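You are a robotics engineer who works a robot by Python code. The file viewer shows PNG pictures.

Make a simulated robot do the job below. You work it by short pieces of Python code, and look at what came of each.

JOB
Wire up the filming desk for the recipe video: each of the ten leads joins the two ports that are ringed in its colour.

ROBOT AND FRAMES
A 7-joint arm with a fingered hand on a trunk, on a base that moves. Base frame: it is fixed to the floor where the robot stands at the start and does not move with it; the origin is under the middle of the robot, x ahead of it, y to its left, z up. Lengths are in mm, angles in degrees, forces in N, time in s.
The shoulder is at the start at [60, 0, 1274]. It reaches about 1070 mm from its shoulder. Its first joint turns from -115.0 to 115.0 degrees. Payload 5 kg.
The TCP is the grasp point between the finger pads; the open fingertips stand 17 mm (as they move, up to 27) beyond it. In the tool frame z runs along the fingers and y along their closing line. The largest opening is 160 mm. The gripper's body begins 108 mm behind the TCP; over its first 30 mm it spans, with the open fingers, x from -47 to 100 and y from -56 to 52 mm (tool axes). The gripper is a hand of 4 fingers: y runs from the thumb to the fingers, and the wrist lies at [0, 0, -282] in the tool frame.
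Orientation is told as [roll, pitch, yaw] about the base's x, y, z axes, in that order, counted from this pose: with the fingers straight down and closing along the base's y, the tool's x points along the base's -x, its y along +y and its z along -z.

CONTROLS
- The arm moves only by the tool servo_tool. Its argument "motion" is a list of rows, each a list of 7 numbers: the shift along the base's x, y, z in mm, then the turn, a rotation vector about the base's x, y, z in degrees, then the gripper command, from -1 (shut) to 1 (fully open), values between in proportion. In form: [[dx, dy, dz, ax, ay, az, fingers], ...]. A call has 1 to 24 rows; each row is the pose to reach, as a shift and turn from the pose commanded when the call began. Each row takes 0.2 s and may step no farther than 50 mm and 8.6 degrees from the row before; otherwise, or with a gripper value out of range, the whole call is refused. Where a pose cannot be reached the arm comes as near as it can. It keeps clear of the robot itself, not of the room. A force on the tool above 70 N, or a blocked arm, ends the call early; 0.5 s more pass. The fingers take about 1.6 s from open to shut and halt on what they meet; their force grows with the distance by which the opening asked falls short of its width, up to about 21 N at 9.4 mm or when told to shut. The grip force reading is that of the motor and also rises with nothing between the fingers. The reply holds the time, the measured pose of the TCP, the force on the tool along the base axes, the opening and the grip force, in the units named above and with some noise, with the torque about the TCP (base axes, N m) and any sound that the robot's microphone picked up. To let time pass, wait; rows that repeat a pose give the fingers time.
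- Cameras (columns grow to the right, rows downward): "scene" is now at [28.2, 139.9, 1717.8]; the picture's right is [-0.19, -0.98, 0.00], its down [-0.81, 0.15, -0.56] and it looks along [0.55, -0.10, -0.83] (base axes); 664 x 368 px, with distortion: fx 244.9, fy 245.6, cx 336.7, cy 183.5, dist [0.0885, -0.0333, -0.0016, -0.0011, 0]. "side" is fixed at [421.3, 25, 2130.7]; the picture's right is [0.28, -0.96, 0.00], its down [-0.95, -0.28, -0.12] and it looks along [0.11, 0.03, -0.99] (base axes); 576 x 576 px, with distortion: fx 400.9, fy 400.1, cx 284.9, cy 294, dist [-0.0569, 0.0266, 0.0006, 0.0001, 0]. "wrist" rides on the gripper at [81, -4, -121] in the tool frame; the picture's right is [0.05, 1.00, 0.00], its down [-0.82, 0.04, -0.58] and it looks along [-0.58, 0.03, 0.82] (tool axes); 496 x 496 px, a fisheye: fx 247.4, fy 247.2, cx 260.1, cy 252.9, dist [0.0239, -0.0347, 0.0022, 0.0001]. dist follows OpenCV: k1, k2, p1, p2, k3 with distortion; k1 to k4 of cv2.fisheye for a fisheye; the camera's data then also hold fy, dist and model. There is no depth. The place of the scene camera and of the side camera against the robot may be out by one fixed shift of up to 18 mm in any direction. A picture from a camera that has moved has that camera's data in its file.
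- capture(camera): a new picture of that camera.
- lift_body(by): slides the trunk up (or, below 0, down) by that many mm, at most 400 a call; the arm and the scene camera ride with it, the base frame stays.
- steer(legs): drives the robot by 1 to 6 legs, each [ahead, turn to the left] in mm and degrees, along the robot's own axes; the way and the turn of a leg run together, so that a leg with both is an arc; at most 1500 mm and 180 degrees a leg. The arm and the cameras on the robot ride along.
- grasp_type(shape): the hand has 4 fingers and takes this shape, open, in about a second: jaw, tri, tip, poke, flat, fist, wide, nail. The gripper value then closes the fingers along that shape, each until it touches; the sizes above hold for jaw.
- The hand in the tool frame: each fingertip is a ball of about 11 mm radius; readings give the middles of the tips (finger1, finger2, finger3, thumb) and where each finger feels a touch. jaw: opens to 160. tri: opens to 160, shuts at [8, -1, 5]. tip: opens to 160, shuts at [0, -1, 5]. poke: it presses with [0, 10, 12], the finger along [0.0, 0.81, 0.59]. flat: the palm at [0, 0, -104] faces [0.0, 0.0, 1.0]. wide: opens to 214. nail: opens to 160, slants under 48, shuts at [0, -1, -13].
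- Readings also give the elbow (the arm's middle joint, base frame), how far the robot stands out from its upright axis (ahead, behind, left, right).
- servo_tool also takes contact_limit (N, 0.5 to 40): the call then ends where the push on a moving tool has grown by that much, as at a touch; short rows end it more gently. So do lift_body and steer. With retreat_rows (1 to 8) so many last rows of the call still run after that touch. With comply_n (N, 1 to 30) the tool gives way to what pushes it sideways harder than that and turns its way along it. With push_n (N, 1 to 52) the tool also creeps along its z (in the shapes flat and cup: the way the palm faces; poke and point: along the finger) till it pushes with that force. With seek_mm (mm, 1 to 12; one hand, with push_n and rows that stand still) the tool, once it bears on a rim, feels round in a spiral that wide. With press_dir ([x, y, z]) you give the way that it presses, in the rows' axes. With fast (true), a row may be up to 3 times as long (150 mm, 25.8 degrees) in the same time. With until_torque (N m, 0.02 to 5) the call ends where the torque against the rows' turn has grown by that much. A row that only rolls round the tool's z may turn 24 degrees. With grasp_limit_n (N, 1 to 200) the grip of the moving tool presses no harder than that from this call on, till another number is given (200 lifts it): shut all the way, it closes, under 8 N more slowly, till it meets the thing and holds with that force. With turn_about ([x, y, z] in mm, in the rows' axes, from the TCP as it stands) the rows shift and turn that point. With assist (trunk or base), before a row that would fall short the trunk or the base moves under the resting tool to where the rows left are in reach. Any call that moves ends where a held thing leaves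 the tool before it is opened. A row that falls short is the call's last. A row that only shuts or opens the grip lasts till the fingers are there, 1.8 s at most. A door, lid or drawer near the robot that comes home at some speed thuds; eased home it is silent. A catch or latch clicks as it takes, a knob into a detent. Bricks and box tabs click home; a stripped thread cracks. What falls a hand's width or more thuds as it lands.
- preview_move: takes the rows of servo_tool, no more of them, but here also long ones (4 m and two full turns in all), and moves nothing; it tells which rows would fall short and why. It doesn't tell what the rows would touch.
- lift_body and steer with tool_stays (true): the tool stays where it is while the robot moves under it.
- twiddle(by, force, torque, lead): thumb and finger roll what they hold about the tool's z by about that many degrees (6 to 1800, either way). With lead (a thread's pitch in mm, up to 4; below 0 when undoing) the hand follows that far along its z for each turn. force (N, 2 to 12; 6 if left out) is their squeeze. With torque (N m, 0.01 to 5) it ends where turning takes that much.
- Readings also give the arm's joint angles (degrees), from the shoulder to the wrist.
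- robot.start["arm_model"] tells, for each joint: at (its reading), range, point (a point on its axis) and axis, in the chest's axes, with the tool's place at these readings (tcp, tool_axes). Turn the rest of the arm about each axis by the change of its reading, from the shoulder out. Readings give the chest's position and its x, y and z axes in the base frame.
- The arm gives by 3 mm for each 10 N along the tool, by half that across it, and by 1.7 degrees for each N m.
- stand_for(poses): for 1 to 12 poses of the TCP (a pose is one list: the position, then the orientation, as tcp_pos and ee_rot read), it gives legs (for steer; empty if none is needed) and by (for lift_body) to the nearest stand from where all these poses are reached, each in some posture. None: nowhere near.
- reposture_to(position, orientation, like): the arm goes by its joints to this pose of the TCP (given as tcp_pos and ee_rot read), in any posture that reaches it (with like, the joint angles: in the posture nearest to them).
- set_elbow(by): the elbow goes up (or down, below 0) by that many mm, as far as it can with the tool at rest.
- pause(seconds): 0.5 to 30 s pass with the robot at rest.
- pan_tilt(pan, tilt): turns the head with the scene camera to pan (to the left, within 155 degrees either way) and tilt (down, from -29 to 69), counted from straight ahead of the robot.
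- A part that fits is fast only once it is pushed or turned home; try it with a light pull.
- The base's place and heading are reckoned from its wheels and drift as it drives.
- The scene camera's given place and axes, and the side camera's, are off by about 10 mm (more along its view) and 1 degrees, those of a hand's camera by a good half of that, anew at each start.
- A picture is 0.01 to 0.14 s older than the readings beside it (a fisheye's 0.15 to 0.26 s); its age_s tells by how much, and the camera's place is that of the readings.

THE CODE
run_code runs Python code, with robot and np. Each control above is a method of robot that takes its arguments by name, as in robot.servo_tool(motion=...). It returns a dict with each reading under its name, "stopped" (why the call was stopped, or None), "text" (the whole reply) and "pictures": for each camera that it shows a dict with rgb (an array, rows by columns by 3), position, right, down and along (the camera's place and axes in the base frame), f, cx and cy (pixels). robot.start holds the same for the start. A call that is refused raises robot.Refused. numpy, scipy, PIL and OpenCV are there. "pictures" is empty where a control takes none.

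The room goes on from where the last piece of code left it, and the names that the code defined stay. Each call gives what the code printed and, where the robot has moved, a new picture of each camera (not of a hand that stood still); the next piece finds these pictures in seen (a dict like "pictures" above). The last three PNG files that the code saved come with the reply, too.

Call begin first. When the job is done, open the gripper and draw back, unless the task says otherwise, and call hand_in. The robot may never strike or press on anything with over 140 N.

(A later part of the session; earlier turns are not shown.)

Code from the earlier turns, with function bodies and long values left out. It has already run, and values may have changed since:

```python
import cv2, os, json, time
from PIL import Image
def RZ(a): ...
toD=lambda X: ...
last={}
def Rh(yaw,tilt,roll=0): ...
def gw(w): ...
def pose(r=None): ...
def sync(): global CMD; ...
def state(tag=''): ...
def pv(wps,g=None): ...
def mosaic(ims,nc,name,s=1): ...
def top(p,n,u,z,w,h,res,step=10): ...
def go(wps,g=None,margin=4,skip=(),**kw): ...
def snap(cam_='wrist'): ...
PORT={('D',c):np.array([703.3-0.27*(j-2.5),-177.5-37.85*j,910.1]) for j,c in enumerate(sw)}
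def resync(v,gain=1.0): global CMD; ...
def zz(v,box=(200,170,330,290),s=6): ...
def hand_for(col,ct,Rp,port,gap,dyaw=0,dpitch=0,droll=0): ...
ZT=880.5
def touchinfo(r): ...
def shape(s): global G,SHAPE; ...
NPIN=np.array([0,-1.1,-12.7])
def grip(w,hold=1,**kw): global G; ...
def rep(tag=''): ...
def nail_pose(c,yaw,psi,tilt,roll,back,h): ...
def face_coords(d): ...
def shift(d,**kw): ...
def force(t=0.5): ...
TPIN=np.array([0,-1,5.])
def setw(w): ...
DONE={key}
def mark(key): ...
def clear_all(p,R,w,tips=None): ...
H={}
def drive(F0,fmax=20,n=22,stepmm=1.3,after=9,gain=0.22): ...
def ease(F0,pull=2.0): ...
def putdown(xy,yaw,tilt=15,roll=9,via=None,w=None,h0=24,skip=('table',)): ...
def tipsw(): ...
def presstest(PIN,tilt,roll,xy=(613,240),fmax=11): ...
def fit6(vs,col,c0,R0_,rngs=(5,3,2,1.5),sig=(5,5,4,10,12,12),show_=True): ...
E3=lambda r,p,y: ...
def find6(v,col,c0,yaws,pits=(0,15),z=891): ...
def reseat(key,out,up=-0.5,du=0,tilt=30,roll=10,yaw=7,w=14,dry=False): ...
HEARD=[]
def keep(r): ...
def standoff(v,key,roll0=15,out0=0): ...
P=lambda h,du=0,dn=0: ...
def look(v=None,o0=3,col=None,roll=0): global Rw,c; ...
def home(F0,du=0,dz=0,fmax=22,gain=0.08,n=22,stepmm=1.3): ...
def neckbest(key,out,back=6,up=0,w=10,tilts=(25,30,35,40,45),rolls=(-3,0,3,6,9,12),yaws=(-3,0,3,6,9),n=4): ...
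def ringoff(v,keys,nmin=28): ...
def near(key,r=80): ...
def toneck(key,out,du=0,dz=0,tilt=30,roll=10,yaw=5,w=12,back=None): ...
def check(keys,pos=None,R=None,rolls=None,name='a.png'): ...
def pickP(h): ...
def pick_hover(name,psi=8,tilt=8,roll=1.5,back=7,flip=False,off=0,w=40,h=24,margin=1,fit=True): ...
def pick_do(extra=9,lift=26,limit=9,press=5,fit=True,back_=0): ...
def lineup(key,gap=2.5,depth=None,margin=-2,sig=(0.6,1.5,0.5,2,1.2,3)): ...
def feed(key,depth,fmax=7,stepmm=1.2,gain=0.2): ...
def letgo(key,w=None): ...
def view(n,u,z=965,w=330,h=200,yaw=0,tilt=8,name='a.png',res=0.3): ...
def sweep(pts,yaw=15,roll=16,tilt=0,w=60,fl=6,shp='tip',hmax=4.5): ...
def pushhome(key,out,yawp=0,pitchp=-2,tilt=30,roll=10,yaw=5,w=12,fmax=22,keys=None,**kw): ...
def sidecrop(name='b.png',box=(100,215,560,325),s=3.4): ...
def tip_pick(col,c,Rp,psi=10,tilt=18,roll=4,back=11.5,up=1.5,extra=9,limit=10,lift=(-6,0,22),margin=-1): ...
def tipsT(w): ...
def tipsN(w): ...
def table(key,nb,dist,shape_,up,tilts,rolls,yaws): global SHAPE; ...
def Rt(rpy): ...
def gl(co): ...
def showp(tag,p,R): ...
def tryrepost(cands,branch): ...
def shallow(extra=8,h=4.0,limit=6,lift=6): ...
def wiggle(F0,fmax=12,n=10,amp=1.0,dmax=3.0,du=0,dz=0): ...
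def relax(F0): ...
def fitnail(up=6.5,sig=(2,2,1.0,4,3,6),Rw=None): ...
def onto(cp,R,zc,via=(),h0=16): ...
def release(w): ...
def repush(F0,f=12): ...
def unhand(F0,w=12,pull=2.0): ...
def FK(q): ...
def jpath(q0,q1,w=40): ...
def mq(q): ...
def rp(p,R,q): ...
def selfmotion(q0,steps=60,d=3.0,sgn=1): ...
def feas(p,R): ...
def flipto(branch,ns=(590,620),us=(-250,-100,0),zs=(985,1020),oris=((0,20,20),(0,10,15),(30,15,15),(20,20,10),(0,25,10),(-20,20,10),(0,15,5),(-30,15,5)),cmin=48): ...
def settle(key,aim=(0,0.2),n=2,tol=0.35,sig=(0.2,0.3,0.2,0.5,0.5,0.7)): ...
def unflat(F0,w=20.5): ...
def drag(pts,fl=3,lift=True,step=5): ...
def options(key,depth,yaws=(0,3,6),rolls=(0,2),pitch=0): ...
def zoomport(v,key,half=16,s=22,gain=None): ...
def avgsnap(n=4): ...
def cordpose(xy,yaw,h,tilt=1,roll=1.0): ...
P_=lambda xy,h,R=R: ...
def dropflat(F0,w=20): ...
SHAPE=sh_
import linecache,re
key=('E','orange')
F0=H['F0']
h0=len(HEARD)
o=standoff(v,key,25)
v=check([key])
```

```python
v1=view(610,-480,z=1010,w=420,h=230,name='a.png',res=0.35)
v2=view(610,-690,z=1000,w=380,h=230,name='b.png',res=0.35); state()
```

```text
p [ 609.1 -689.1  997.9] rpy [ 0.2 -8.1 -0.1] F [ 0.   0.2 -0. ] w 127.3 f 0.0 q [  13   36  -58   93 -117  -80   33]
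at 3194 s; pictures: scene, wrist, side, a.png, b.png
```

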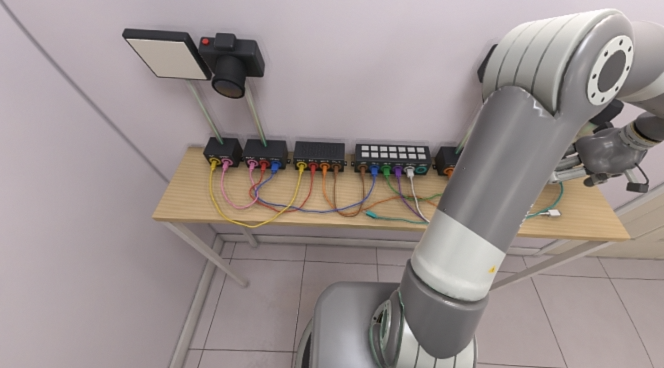

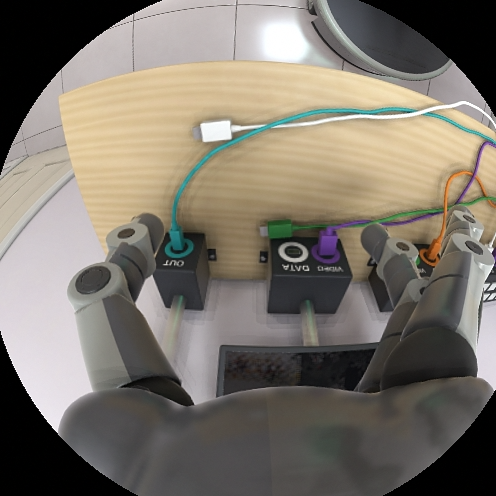

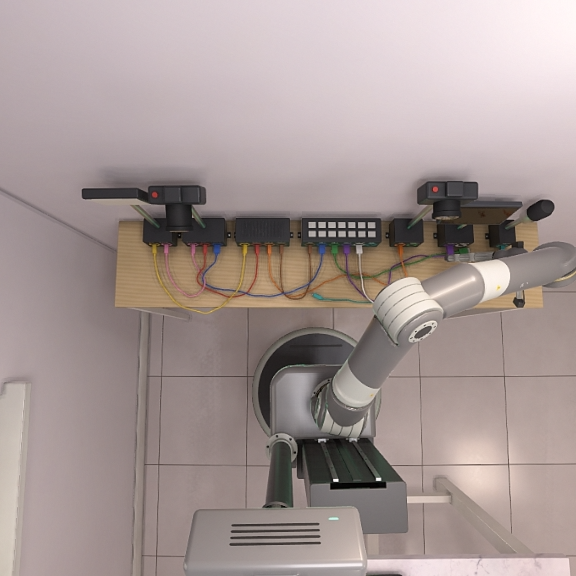

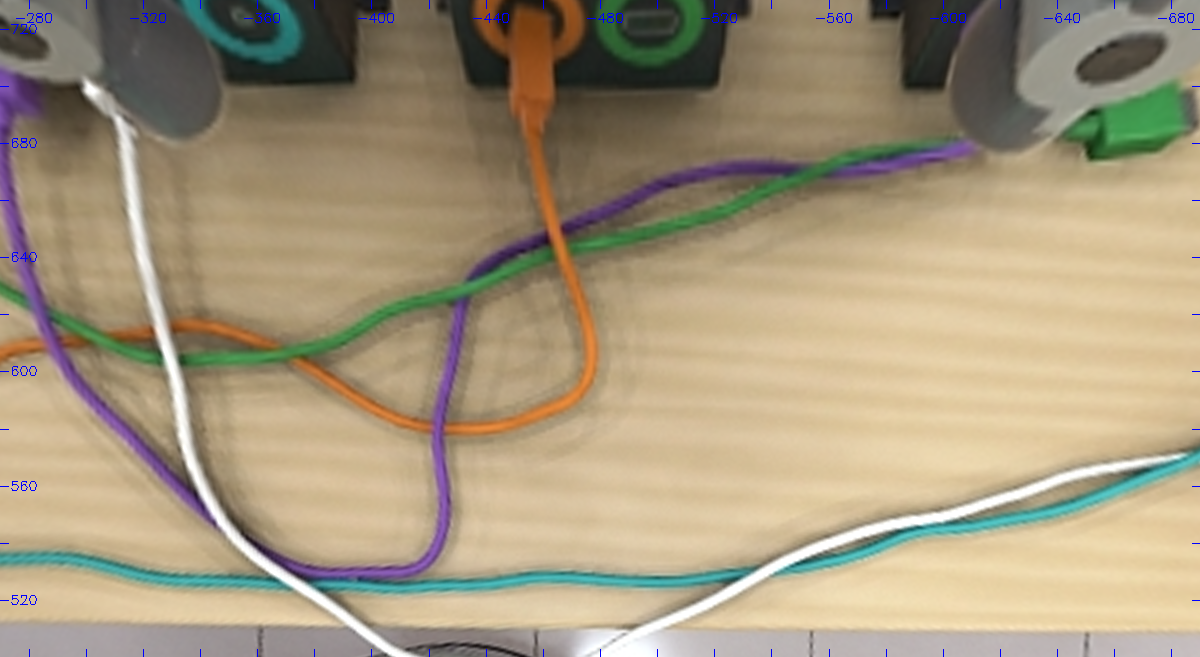

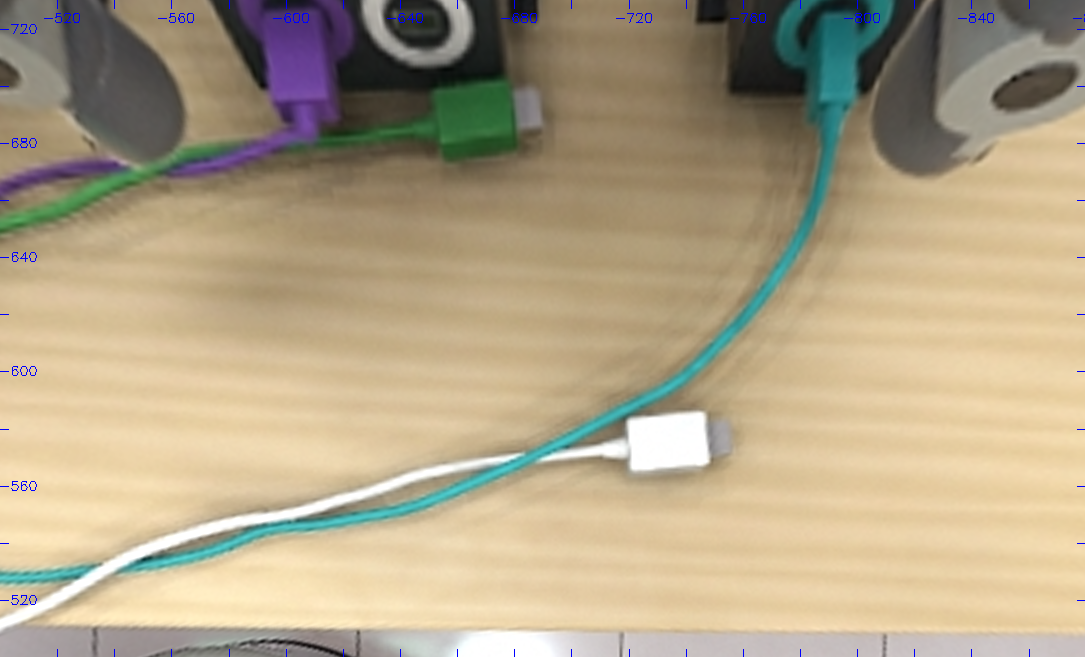

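```python
print(SHAPE,TPIN)
for (n_,u_) in ((553,-580),(553,-640),(553,-700),(560,-650),(548,-650)):
  for hd in (-105,-90,-75):
    c=np.array([n_,u_,ZT+17.5]); R=Rh(hd+11,24,6.5); m=c+RZ(hd)@[-8.8,0,0]+[0,0,1.8]; p=m-R@TPIN
    print((n_,u_),hd,{k:round(float(x)) for k,x in feas(p,R).items()},clear_all(p,R,27))
print(last['joints'] if 'joints' in last else [k for k in last])
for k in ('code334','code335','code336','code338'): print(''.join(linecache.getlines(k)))
```

```text
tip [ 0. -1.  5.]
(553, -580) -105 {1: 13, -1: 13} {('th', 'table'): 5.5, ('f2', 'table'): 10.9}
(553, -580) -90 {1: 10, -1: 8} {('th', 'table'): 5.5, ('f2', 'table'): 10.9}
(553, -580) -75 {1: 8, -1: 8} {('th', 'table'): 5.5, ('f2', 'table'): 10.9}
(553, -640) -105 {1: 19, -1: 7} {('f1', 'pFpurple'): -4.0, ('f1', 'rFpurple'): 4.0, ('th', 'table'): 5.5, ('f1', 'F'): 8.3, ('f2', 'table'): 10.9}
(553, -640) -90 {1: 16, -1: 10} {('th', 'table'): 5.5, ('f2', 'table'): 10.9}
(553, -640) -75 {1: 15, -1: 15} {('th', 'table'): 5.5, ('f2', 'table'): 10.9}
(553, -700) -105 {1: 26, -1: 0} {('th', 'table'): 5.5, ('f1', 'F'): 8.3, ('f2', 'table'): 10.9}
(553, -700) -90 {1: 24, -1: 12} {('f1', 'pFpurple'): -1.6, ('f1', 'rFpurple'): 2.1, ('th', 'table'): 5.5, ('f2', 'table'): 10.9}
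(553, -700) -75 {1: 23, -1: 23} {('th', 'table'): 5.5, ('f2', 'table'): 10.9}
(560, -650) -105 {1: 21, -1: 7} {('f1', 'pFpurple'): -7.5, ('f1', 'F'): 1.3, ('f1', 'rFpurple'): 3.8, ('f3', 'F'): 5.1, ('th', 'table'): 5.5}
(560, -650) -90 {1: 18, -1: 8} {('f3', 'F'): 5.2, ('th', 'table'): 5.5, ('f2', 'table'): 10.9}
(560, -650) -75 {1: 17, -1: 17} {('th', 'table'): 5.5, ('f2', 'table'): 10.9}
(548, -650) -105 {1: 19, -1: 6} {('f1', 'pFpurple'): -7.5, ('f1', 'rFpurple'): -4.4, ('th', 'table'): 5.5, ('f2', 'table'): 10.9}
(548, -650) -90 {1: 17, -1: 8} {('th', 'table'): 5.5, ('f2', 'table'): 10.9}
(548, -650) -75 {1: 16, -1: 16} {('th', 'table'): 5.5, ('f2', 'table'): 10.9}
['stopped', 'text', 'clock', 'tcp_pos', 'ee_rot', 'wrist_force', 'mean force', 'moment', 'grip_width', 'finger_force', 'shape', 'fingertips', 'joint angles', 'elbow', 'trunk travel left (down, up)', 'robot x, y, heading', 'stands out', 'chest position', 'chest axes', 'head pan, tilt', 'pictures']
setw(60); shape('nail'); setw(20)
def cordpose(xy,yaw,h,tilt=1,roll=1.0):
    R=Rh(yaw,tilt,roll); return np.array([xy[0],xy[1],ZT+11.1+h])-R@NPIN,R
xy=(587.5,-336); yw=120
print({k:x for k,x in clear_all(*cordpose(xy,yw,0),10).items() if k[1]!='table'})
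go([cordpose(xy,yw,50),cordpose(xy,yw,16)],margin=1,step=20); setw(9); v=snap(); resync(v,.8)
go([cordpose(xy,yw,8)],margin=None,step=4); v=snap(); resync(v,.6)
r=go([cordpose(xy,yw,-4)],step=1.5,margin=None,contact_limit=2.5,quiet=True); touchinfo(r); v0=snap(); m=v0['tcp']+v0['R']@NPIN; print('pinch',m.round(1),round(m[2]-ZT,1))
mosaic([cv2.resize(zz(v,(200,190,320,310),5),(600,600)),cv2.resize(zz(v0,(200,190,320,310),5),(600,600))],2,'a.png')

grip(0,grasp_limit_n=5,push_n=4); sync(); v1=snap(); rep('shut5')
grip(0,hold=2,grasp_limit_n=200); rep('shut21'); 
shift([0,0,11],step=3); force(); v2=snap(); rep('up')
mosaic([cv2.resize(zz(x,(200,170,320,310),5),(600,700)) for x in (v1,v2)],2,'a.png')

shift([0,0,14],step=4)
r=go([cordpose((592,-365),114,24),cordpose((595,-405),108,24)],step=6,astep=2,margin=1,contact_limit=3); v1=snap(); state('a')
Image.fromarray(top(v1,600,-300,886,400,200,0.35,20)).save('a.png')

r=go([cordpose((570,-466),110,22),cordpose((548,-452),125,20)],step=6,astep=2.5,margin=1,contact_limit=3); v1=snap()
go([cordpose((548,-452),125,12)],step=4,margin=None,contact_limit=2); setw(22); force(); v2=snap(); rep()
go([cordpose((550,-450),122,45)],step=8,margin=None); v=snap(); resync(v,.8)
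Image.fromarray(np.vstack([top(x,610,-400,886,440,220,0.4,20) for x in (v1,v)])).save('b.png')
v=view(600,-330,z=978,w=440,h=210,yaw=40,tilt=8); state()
at 3194 s; pictures: none, as the robot has not moved
```

```python
go([((560,-740,985),Rh(60,5,8))],margin=2,g=gw(60))
v0,v1=sweep([(600,-776),(612,-750),(626,-722),(634,-706)],yaw=88,roll=12,tilt=3,w=60,fl=2.5)
v=snap(); Image.fromarray(np.vstack([top(x,610,-700,886,320,200,0.3,20) for x in (v1,v)])).save('b.png')
```

```text
thumb down at 3.5
   th at [8.4, -47.9, 18.4] rel [ 7.7 -4.6 15. ] world [ 602.1 -781.6  881. ]
swept p [ 592.2 -705.8  907.6] rpy [12.2 -3.2 88.1] F [ 0.  -0.   0.3] w 60.3 f 0.1 q [  22   49  -45   81 -130  -87  -41]
at 3210 s; pictures: scene, wrist, side, b.png
```

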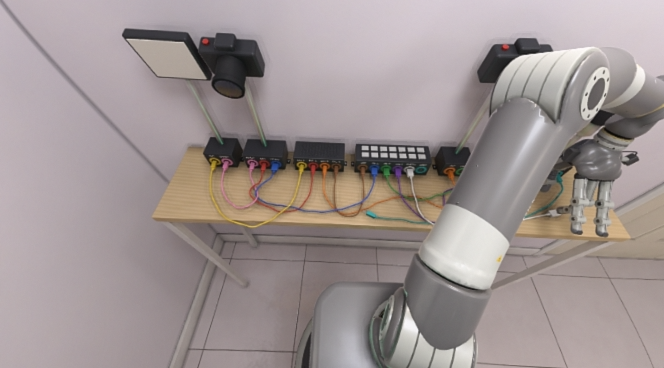

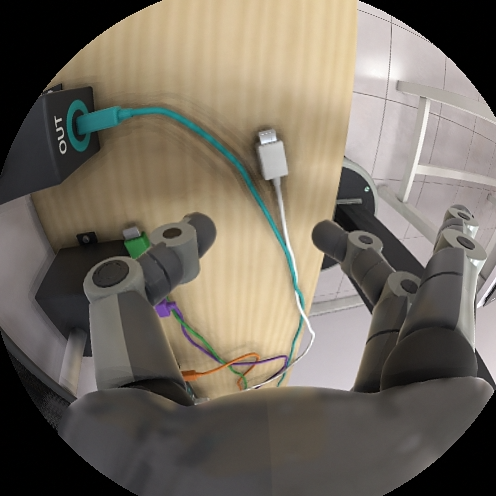

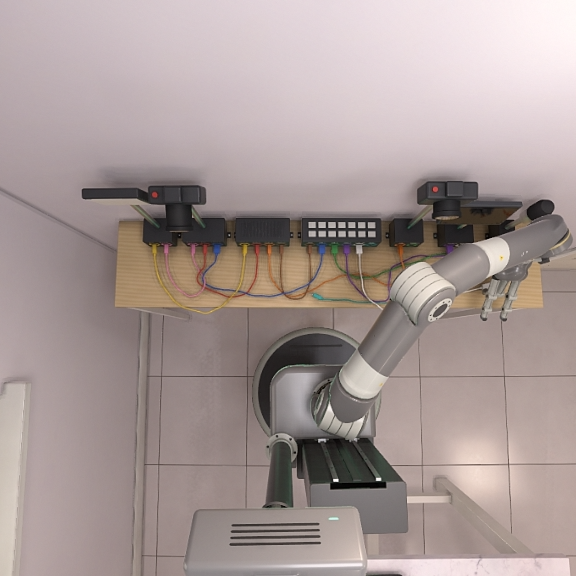

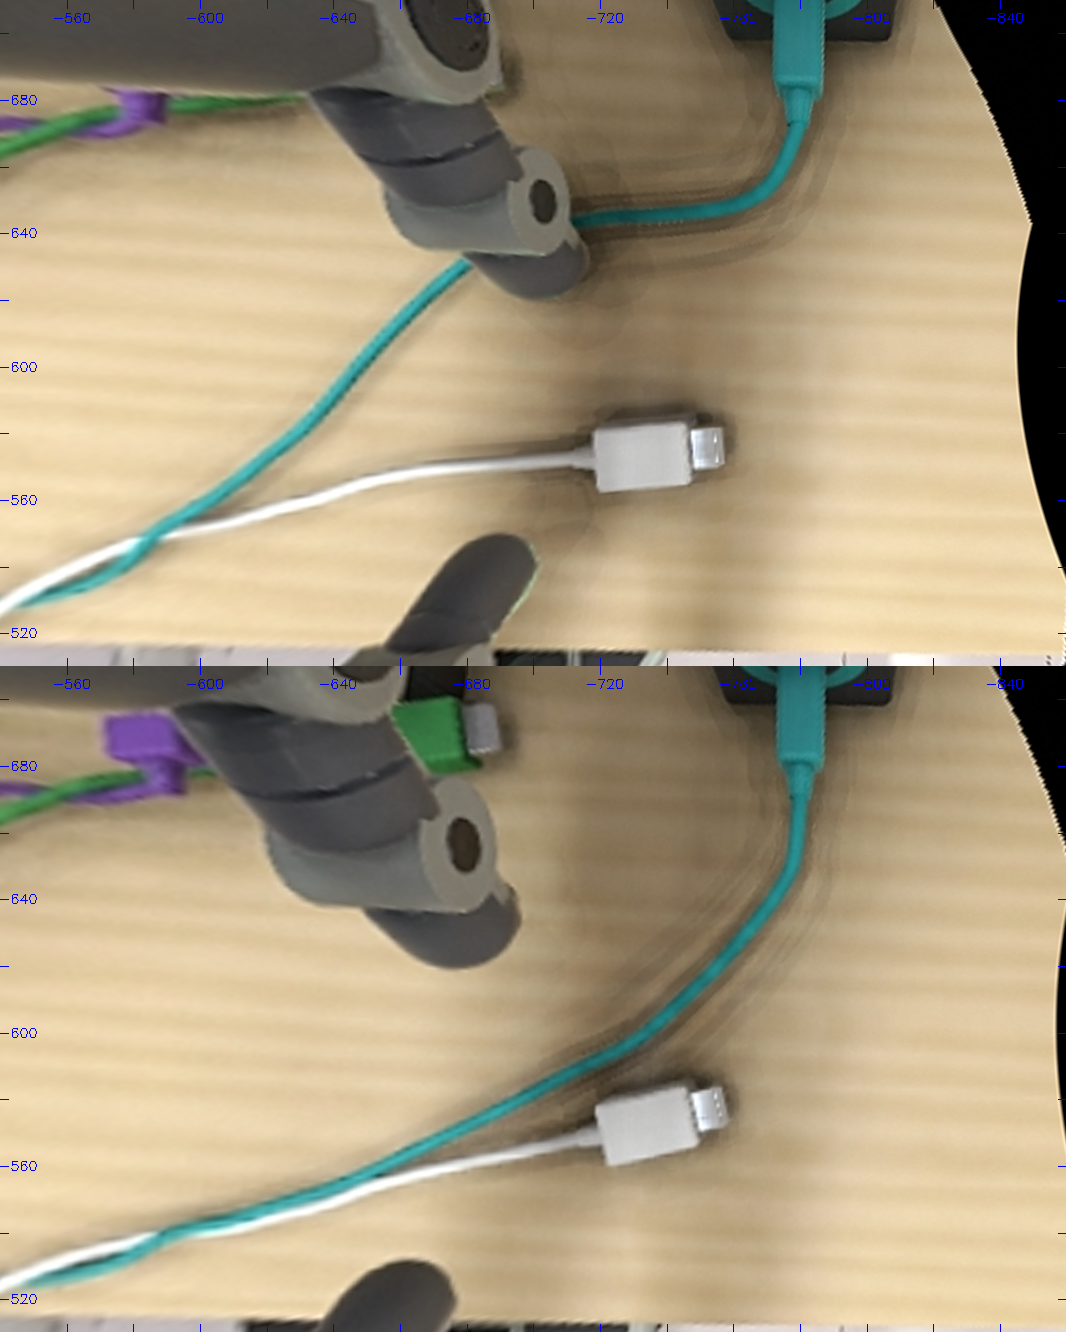

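```python
_sh=SHAPE; SHAPE='nail'
TN=np.array([[29.7,95,4],[0,17.5,-12.1],[-30,96.9,4.7],[0,-19.7,-14.1]])
try:
  for key_ in (('F','white'),('E','green')):
    col=key_[1]; res=[]
    for psi in (5,10,14,18):
      for tilt in (3,8,14):
        for back in (7,9):
          for dr in (0,4):
            for dy in (0,4):
              c=np.array([0,0,ZT+6.]); p,R=nail_pose(c,0,psi,tilt,1.5,back,0); ct=R.T@(c-p); Rp=R.T
              p2,R2=hand_for(col,ct,Rp,PORT[key_],-4,dyaw=dy,droll=dr,dpitch=-1.5); cl=clear_all(p2,R2,14,tips=TN)
              res.append((min(cl.values()) if cl else 12,psi,tilt,back,dr,dy,list(cl.items())[:3]))
    res.sort(key=lambda r:-r[0]); print(key_)
    for ps in (5,10,14,18):
        for r in [r for r in res if r[1]==ps][:3]: print('  ',r)
finally: SHAPE=_sh
```

```text
('F', 'white')
   (-2.5, 5, 14, 9, 4, 4, [(('f2', 'pFpurple'), -2.5), (('f2', 'rFpurple'), -0.6), (('f1', 'table'), 8.2)])
   (-2.8, 5, 8, 9, 4, 4, [(('f2', 'pFpurple'), -2.8), (('f2', 'rFpurple'), -0.5), (('f1', 'table'), 10.9)])
   (-3.1, 5, 3, 9, 4, 4, [(('f2', 'pFpurple'), -3.1), (('f2', 'rFpurple'), -0.5), (('f3', 'F'), 9.3)])
   (-0.2, 10, 14, 9, 4, 4, [(('f2', 'pFpurple'), -0.2), (('f2', 'rFpurple'), -0.0), (('f1', 'table'), 7.8)])
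   (-0.5, 10, 8, 9, 4, 4, [(('f2', 'pFpurple'), -0.5), (('f2', 'rFpurple'), -0.1), (('th', 'F'), 10.4)])
   (-0.8, 10, 3, 9, 4, 4, [(('f2', 'pFpurple'), -0.8), (('f2', 'rFpurple'), -0.1), (('th', 'F'), 10.1)])
   (0.9, 14, 14, 9, 4, 4, [(('f2', 'rFpurple'), 0.9), (('f2', 'pFpurple'), 1.6), (('f1', 'table'), 7.4)])
   (0.8, 14, 8, 9, 4, 4, [(('f2', 'rFpurple'), 0.8), (('f2', 'pFpurple'), 1.4), (('th', 'F'), 8.3)])
   (0.6, 14, 3, 9, 4, 4, [(('f2', 'rFpurple'), 0.6), (('f2', 'pFpurple'), 1.1), (('th', 'F'), 8.0)])
   (2.3, 18, 14, 9, 4, 4, [(('f2', 'rFpurple'), 2.3), (('f2', 'pFpurple'), 3.2), (('th', 'F'), 6.6)])
   (2.1, 18, 8, 9, 4, 4, [(('f2', 'rFpurple'), 2.1), (('f2', 'pFpurple'), 3.0), (('th', 'F'), 6.2)])
   (1.9, 18, 3, 9, 4, 4, [(('f2', 'rFpurple'), 1.9), (('f2', 'pFpurple'), 2.9), (('th', 'F'), 5.9)])
('E', 'green')
   (-1.6, 5, 14, 9, 4, 4, [(('f2', 'pEorange'), -1.6), (('f2', 'rEorange'), -0.6), (('f3', 'D'), 2.4)])
   (-2.2, 5, 8, 9, 4, 4, [(('wrist', 'lens2'), -2.2), (('f2', 'pEorange'), -1.9), (('f2', 'rEorange'), -0.5)])
   (-3.0, 5, 14, 7, 4, 4, [(('f2', 'pEorange'), -3.0), (('f2', 'rEorange'), -0.6), (('f3', 'D'), 0.4)])
   (-0.0, 10, 14, 9, 4, 4, [(('f2', 'rEorange'), -0.0), (('f2', 'pEorange'), 0.7), (('f1', 'table'), 7.8)])
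   (-0.9, 10, 14, 7, 4, 4, [(('f2', 'pEorange'), -0.9), (('f2', 'rEorange'), -0.5), (('f1', 'table'), 7.8)])
   (-1.9, 10, 14, 9, 4, 0, [(('f2', 'pEorange'), -1.9), (('f2', 'rEorange'), -1.9), (('f3', 'D'), 3.9)])
   (0.9, 14, 14, 9, 4, 4, [(('f2', 'rEorange'), 0.9), (('f2', 'pEorange'), 2.7), (('f1', 'table'), 7.4)])
   (0.3, 14, 14, 7, 4, 4, [(('f2', 'rEorange'), 0.3), (('f2', 'pEorange'), 1.0), (('th', 'E'), 6.8)])
   (-0.8, 14, 14, 9, 0, 4, [(('f2', 'rEorange'), -0.8), (('f1', 'table'), 1.3), (('f2', 'pEorange'), 1.9)])
   (2.3, 18, 14, 9, 4, 4, [(('f2', 'rEorange'), 2.3), (('f2', 'pEorange'), 4.8), (('th', 'E'), 6.7)])
   (1.4, 18, 14, 7, 4, 4, [(('f2', 'rEorange'), 1.4), (('f2', 'pEorange'), 3.0), (('th', 'E'), 4.8)])
   (0.8, 18, 14, 9, 0, 4, [(('f2', 'rEorange'), 0.8), (('f1', 'table'), 1.1), (('f2', 'pEorange'), 4.1)])
at 3210 s; pictures: none, as the robot has not moved
```

```python
TH=np.array(last['fingertips'][3]); print(TH)
for yw in (60,70,80,88):
    R=Rh(yw,3,12); p=np.array([657.5,-511,ZT+15])-R@TH; print(yw,{k:x for k,x in clear_all(p,R,60).items() if k[1]!='table'})
R=Rh(80,3,12); go([((590,-700,975),Rh(88,3,12)),(np.array([645,-511,ZT+100])-R@TH,R),(np.array([657.5,-511,ZT+45])-R@TH,R)],margin=1); force(); v=snap(); resync(v,.8)
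Image.fromarray(top(v,640,-540,883,240,160,0.25,10)).save('b.png'); state()
```

```text
[  0.7 -43.3   3.4]
60 {('wrist', 'lens2'): -30.9, ('wrist', 'cam2'): -0.1, ('th', 'E'): 1.0}
70 {('wrist', 'lens2'): -34.7, ('th', 'E'): -5.0, ('wrist', 'cam2'): -3.8}
80 {('wrist', 'lens2'): -38.7, ('th', 'E'): -8.3, ('wrist', 'cam2'): -7.2}
88 {('wrist', 'lens2'): -42.0, ('wrist', 'cam2'): -9.5, ('th', 'E'): -9.1, ('wrist', 'poleE'): 10.7}
Traceback (most recent call last):
  File "code402", line 4, in <module>
    R=Rh(80,3,12); go([((590,-700,975),Rh(88,3,12)),(np.array([645,-511,ZT+100])-R@TH,R),(np.array([657.5,-511,ZT+45])-R@TH,R)],margin=1); force(); v=snap(); resync(v,.8)
                   ~~^^^^^^^^^^^^^^^^^^^^^^^^^^^^^^^^^^^^^^^^^^^^^^^^^^^^^^^^^^^^^^^^^^^^^^^^^^^^^^^^^^^^^^^^^^^^^^^^^^^^^^^^^^^^^^^^^^^^
  File "code19", line 36, in go
    if c[0]<margin: raise RuntimeError(f'clearance {c} at {p.round(0)} {rpy_of(R).round(0)}')
                    ^^^^^^^^^^^^^^^^^^^^^^^^^^^^^^^^^^^^^^^^^^^^^^^^^^^^^^^^^^^^^^^^^^^^^^^^^
RuntimeError: clearance (-6.4, 'wrist', 'lens2') at [ 602. -533.  990.] [12. -3. 81.]
at 3210 s; pictures: none, as the robot has not moved
```

```python
R=Rh(10,22,12); p=np.array([663.5,-512,ZT+17])-R@TH; print(clear_all(p,R,60),feas(p,R))
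wps=[((585,-690,985),Rh(80,5,8)),((585,-560,990),Rh(30,15,10)),(p+[-20,0,60],R),(p+[0,0,30],R)]
print(pv(wps)); go(wps,margin=1); force(); v=snap(); resync(v,.8)
Image.fromarray(top(v,640,-540,883,240,160,0.25,10)).save('b.png'); state()
```

```text
{('th', 'table'): 4.7} {1: np.float64(8.107062818309373), -1: np.float64(26.614071984791053)}
(13, 'every row is in reach')
 p [ 649.2 -473.   936.7] rpy [ 12.3 -21.9   9.9] F [-0.1  0.1 -0.1] w 60.0 f 0.0 q [   0   24  -51  119 -108  -68   14]
at 3214 s; pictures: scene, wrist, side, b.png
```

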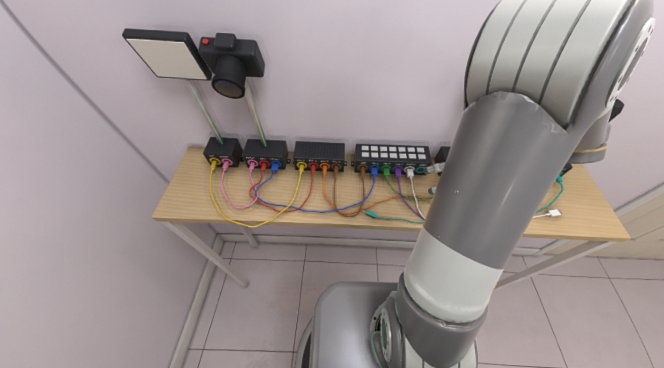

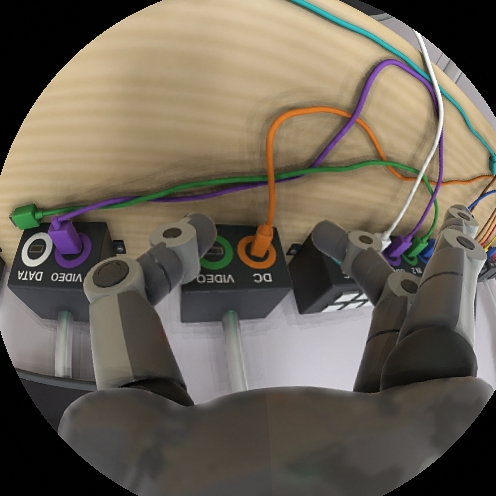

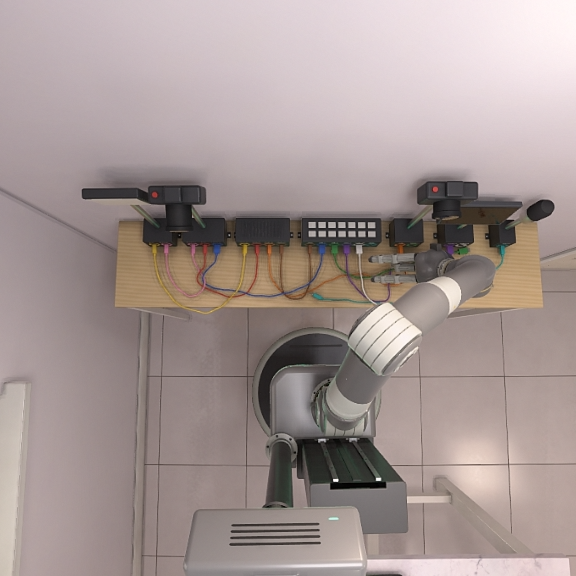

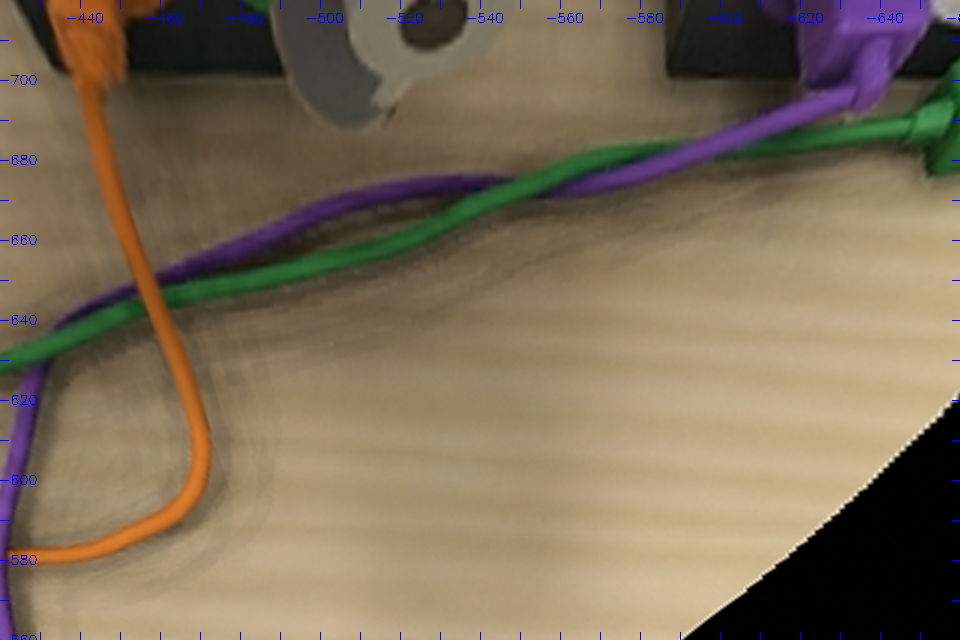

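```python
v0,v1=sweep([(665.5,-508),(640,-508),(600,-506),(575,-503)],yaw=10,roll=12,tilt=22,w=60,fl=2.5,hmax=6.5)
v=snap(); Image.fromarray(np.vstack([top(x,620,-540,883,300,190,0.3,20) for x in (v1,v)])).save('b.png')
```

```text
thumb down at 6.1
swept p [ 564.5 -462.5  912. ] rpy [ 11.9 -22.   10.1] F [ 0.1  0.4 -0.4] w 60.7 f 0.0 q [   1   18  -55  132 -110  -62    1]
at 3227 s; pictures: scene, wrist, side, b.png
```

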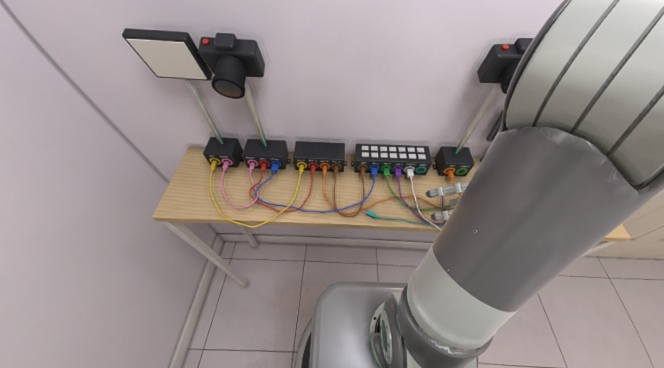

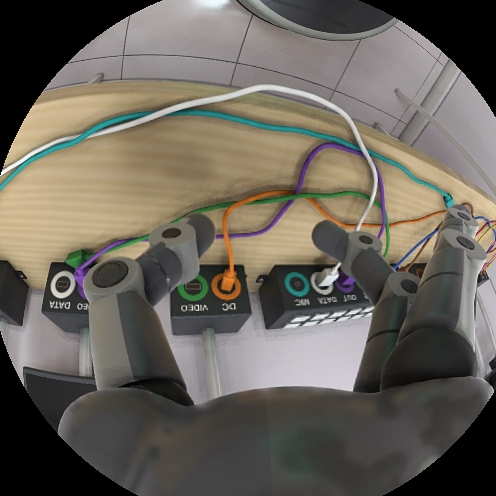

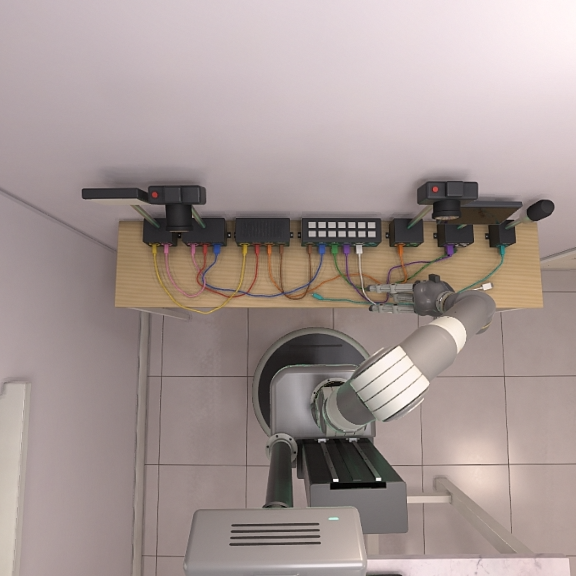

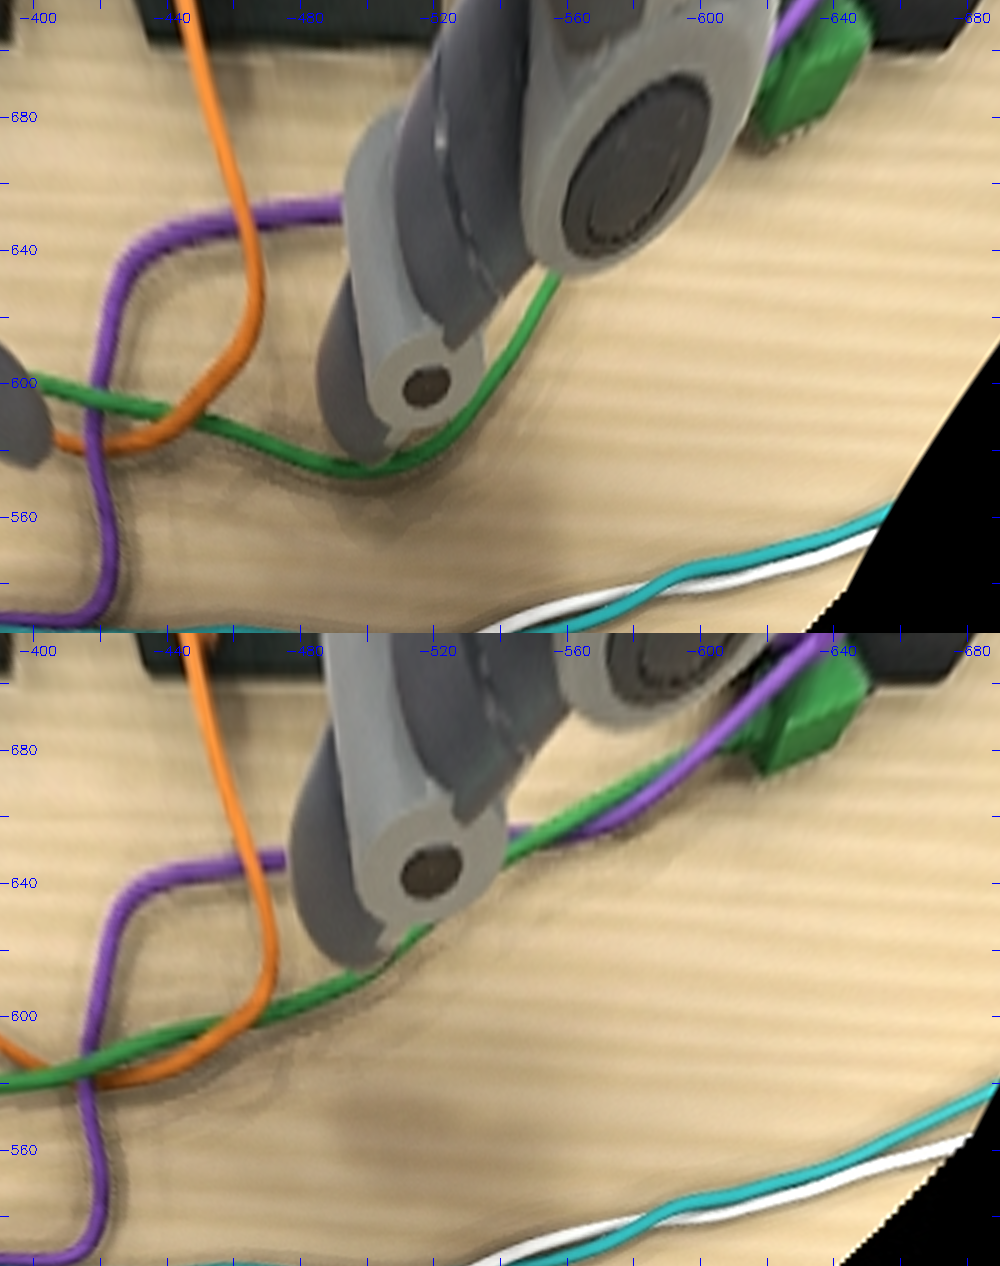

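```python
go([((580,-500,985),Rh(40,8,6)),((580,-505,985),Rh(118,1,1))],margin=2); shape('nail'); setw(20)
xy=(614,-503); yw=118
print({k:x for k,x in clear_all(*cordpose(xy,yw,0),10).items() if k[1]!='table'})
go([cordpose(xy,yw,50),cordpose(xy,yw,30)],margin=1,step=20); force(); v=snap(); resync(v,.8)
Image.fromarray(top(v,620,-540,883,300,190,0.3,20)).save('b.png'); state()
```

```text
{('th', 'pEorange'): 1.5, ('th', 'rEorange'): 4.3}
 p [ 611.1 -502.7  910.5] rpy [  1.1  -0.8 117.6] F [-0.   0.1 -0.3] w 20.5 f 0.0 q [  -1   24  -42  116 -145  -57  -64]
at 3237 s; pictures: scene, wrist, side, b.png
```

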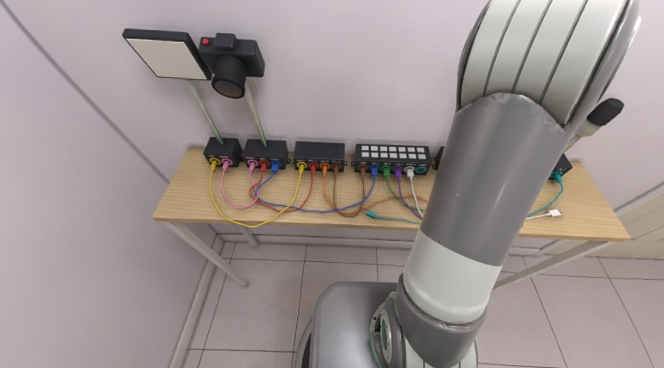

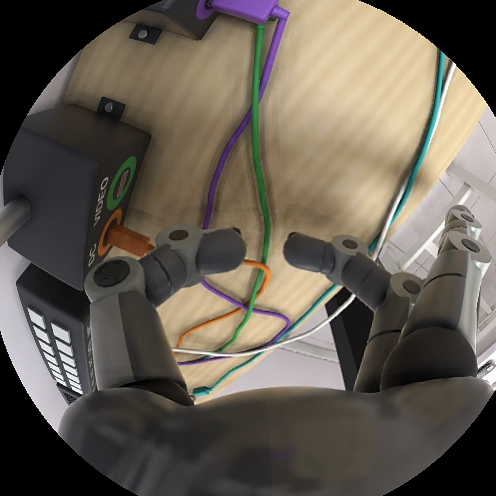

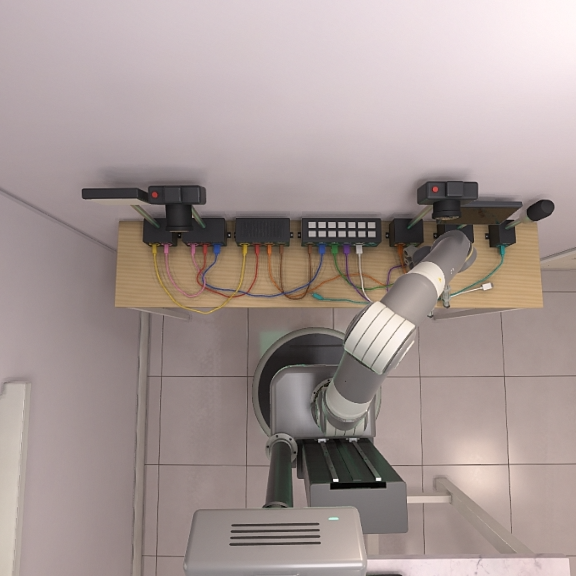

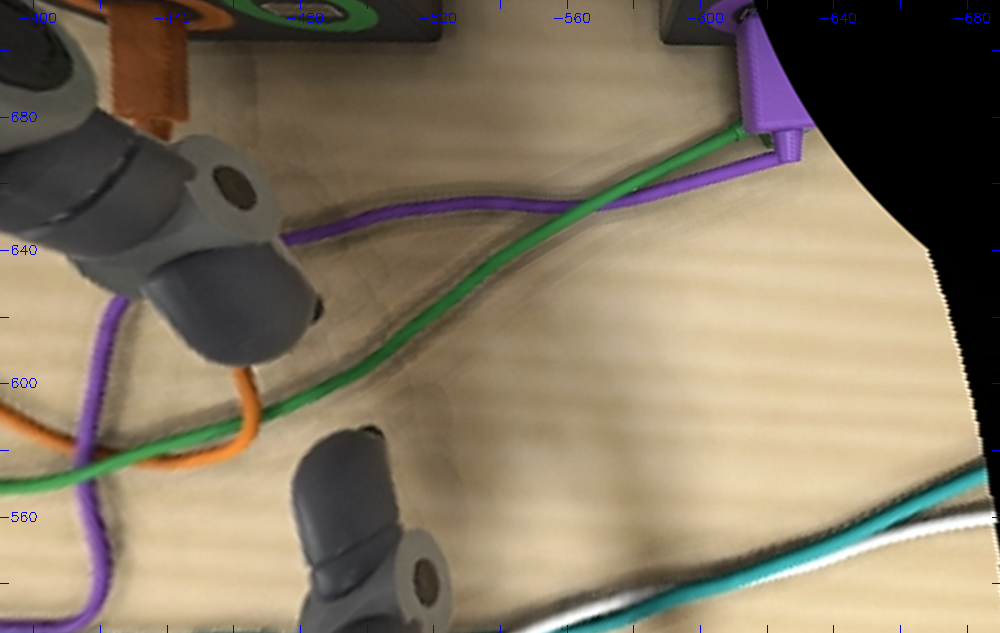

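```python
def cordgrab(xy,yw):
    print({k:x for k,x in clear_all(*cordpose(xy,yw,0),10).items() if k[1]!='table'})
    go([cordpose(xy,yw,16)],margin=1,step=20); setw(9); v=snap(); resync(v,.8)
    go([cordpose(xy,yw,8)],margin=None,step=4); v=snap(); resync(v,.6)
    r=go([cordpose(xy,yw,-4)],step=1.5,margin=None,contact_limit=2.5,quiet=True); touchinfo(r); v0=snap(); m=v0['tcp']+v0['R']@NPIN; print('pinch',m.round(1),round(m[2]-ZT,1))
    if m[2]-ZT>13.5: print('too high'); mosaic([cv2.resize(zz(v0,(200,170,320,310),5),(600,700))],1,'a.png'); return False
    grip(0,grasp_limit_n=5,push_n=4); sync(); grip(0,hold=2,grasp_limit_n=200); 
    shift([0,0,11],step=3); shift([0,0,11],step=4); force(); v2=snap(); rep('up')
    mosaic([cv2.resize(zz(x,(200,170,320,310),5),(600,700)) for x in (v0,v2)],2,'a.png'); return True
cordgrab((618,-514),112)
```

```text
{('wrist', 'lens2'): 6.2, ('th', 'E'): 9.0}
   th at [-0.5, -17.7, -0.5] rel [-0.6 -1.3 13.4] world [ 634.9 -508.3  879. ]
pinch [ 619.7 -514.8  891.5] 11.0
up p [ 618.3 -514.7  899.5] rpy [  1.   -1.  111.7] F [-0.   0.1  0.1] w 0.2 f 21.3 q [   0   27  -42  114 -142  -57  -61]
   tips [[30.2, 94.4, 5.3], [-0.2, 6.7, -12.7], [-30.2, 95.0, 5.6], [0.3, -10.9, -14.9]]
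at 3249 s; pictures: scene, wrist, side, a.png
```

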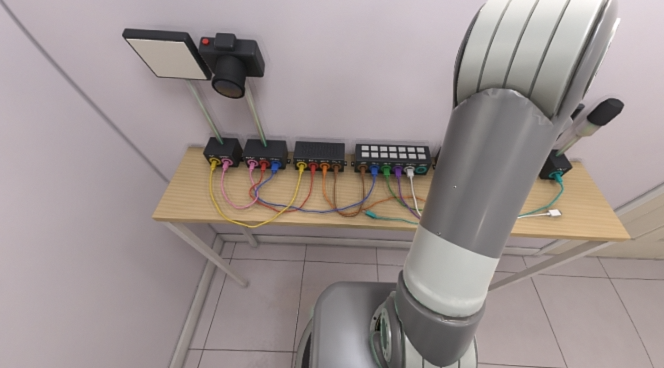

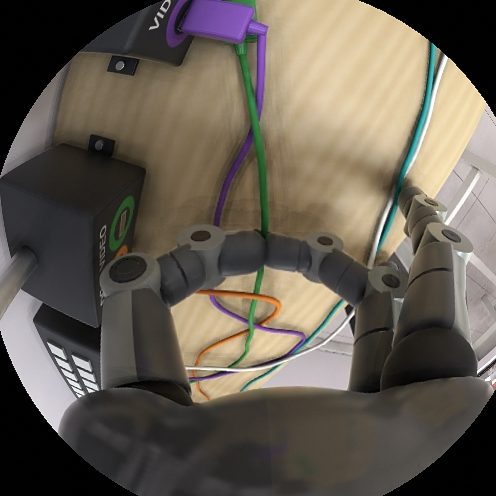

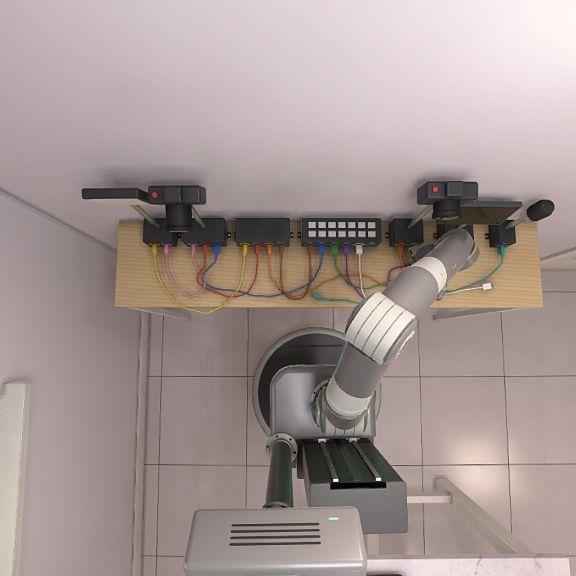

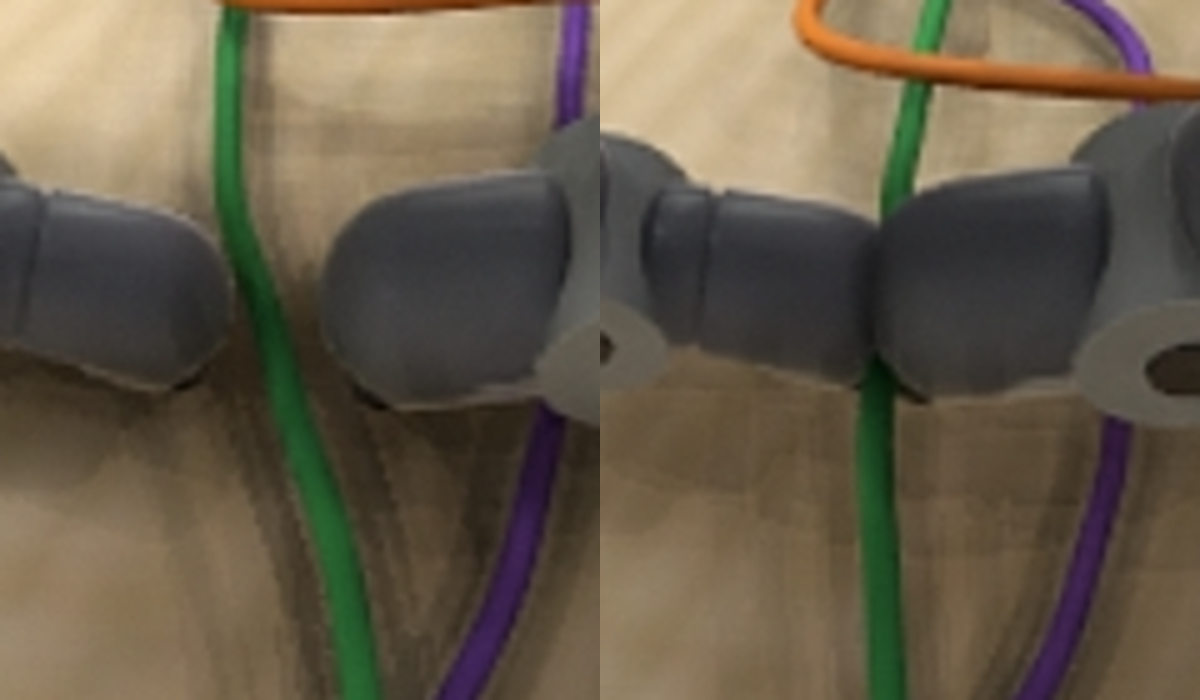

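```python
def fish(v,name=None,s=1.6): 
    im=cv2.resize(v['rgb'],None,fx=s,fy=s,interpolation=cv2.INTER_CUBIC); return im
r=go([cordpose((612,-505),112,30),cordpose((598,-478),114,36),cordpose((588,-462),116,48)],step=5,astep=2,margin=1,contact_limit=2.5); v1=snap(); state('a')
mosaic([fish(v1)],1,'a.png'); Image.fromarray(top(v1,620,-520,883,300,190,0.3,20)).save('b.png')
```

```text
a p [ 586.5 -462.4  924.9] rpy [  0.5  -1.1 116.2] F [ 0.3 -0.4 -0.4] w 0.2 f 21.3 q [  -8   16  -45  123 -150  -56  -57]
at 3253 s; pictures: scene, wrist, side, a.png, b.png
```

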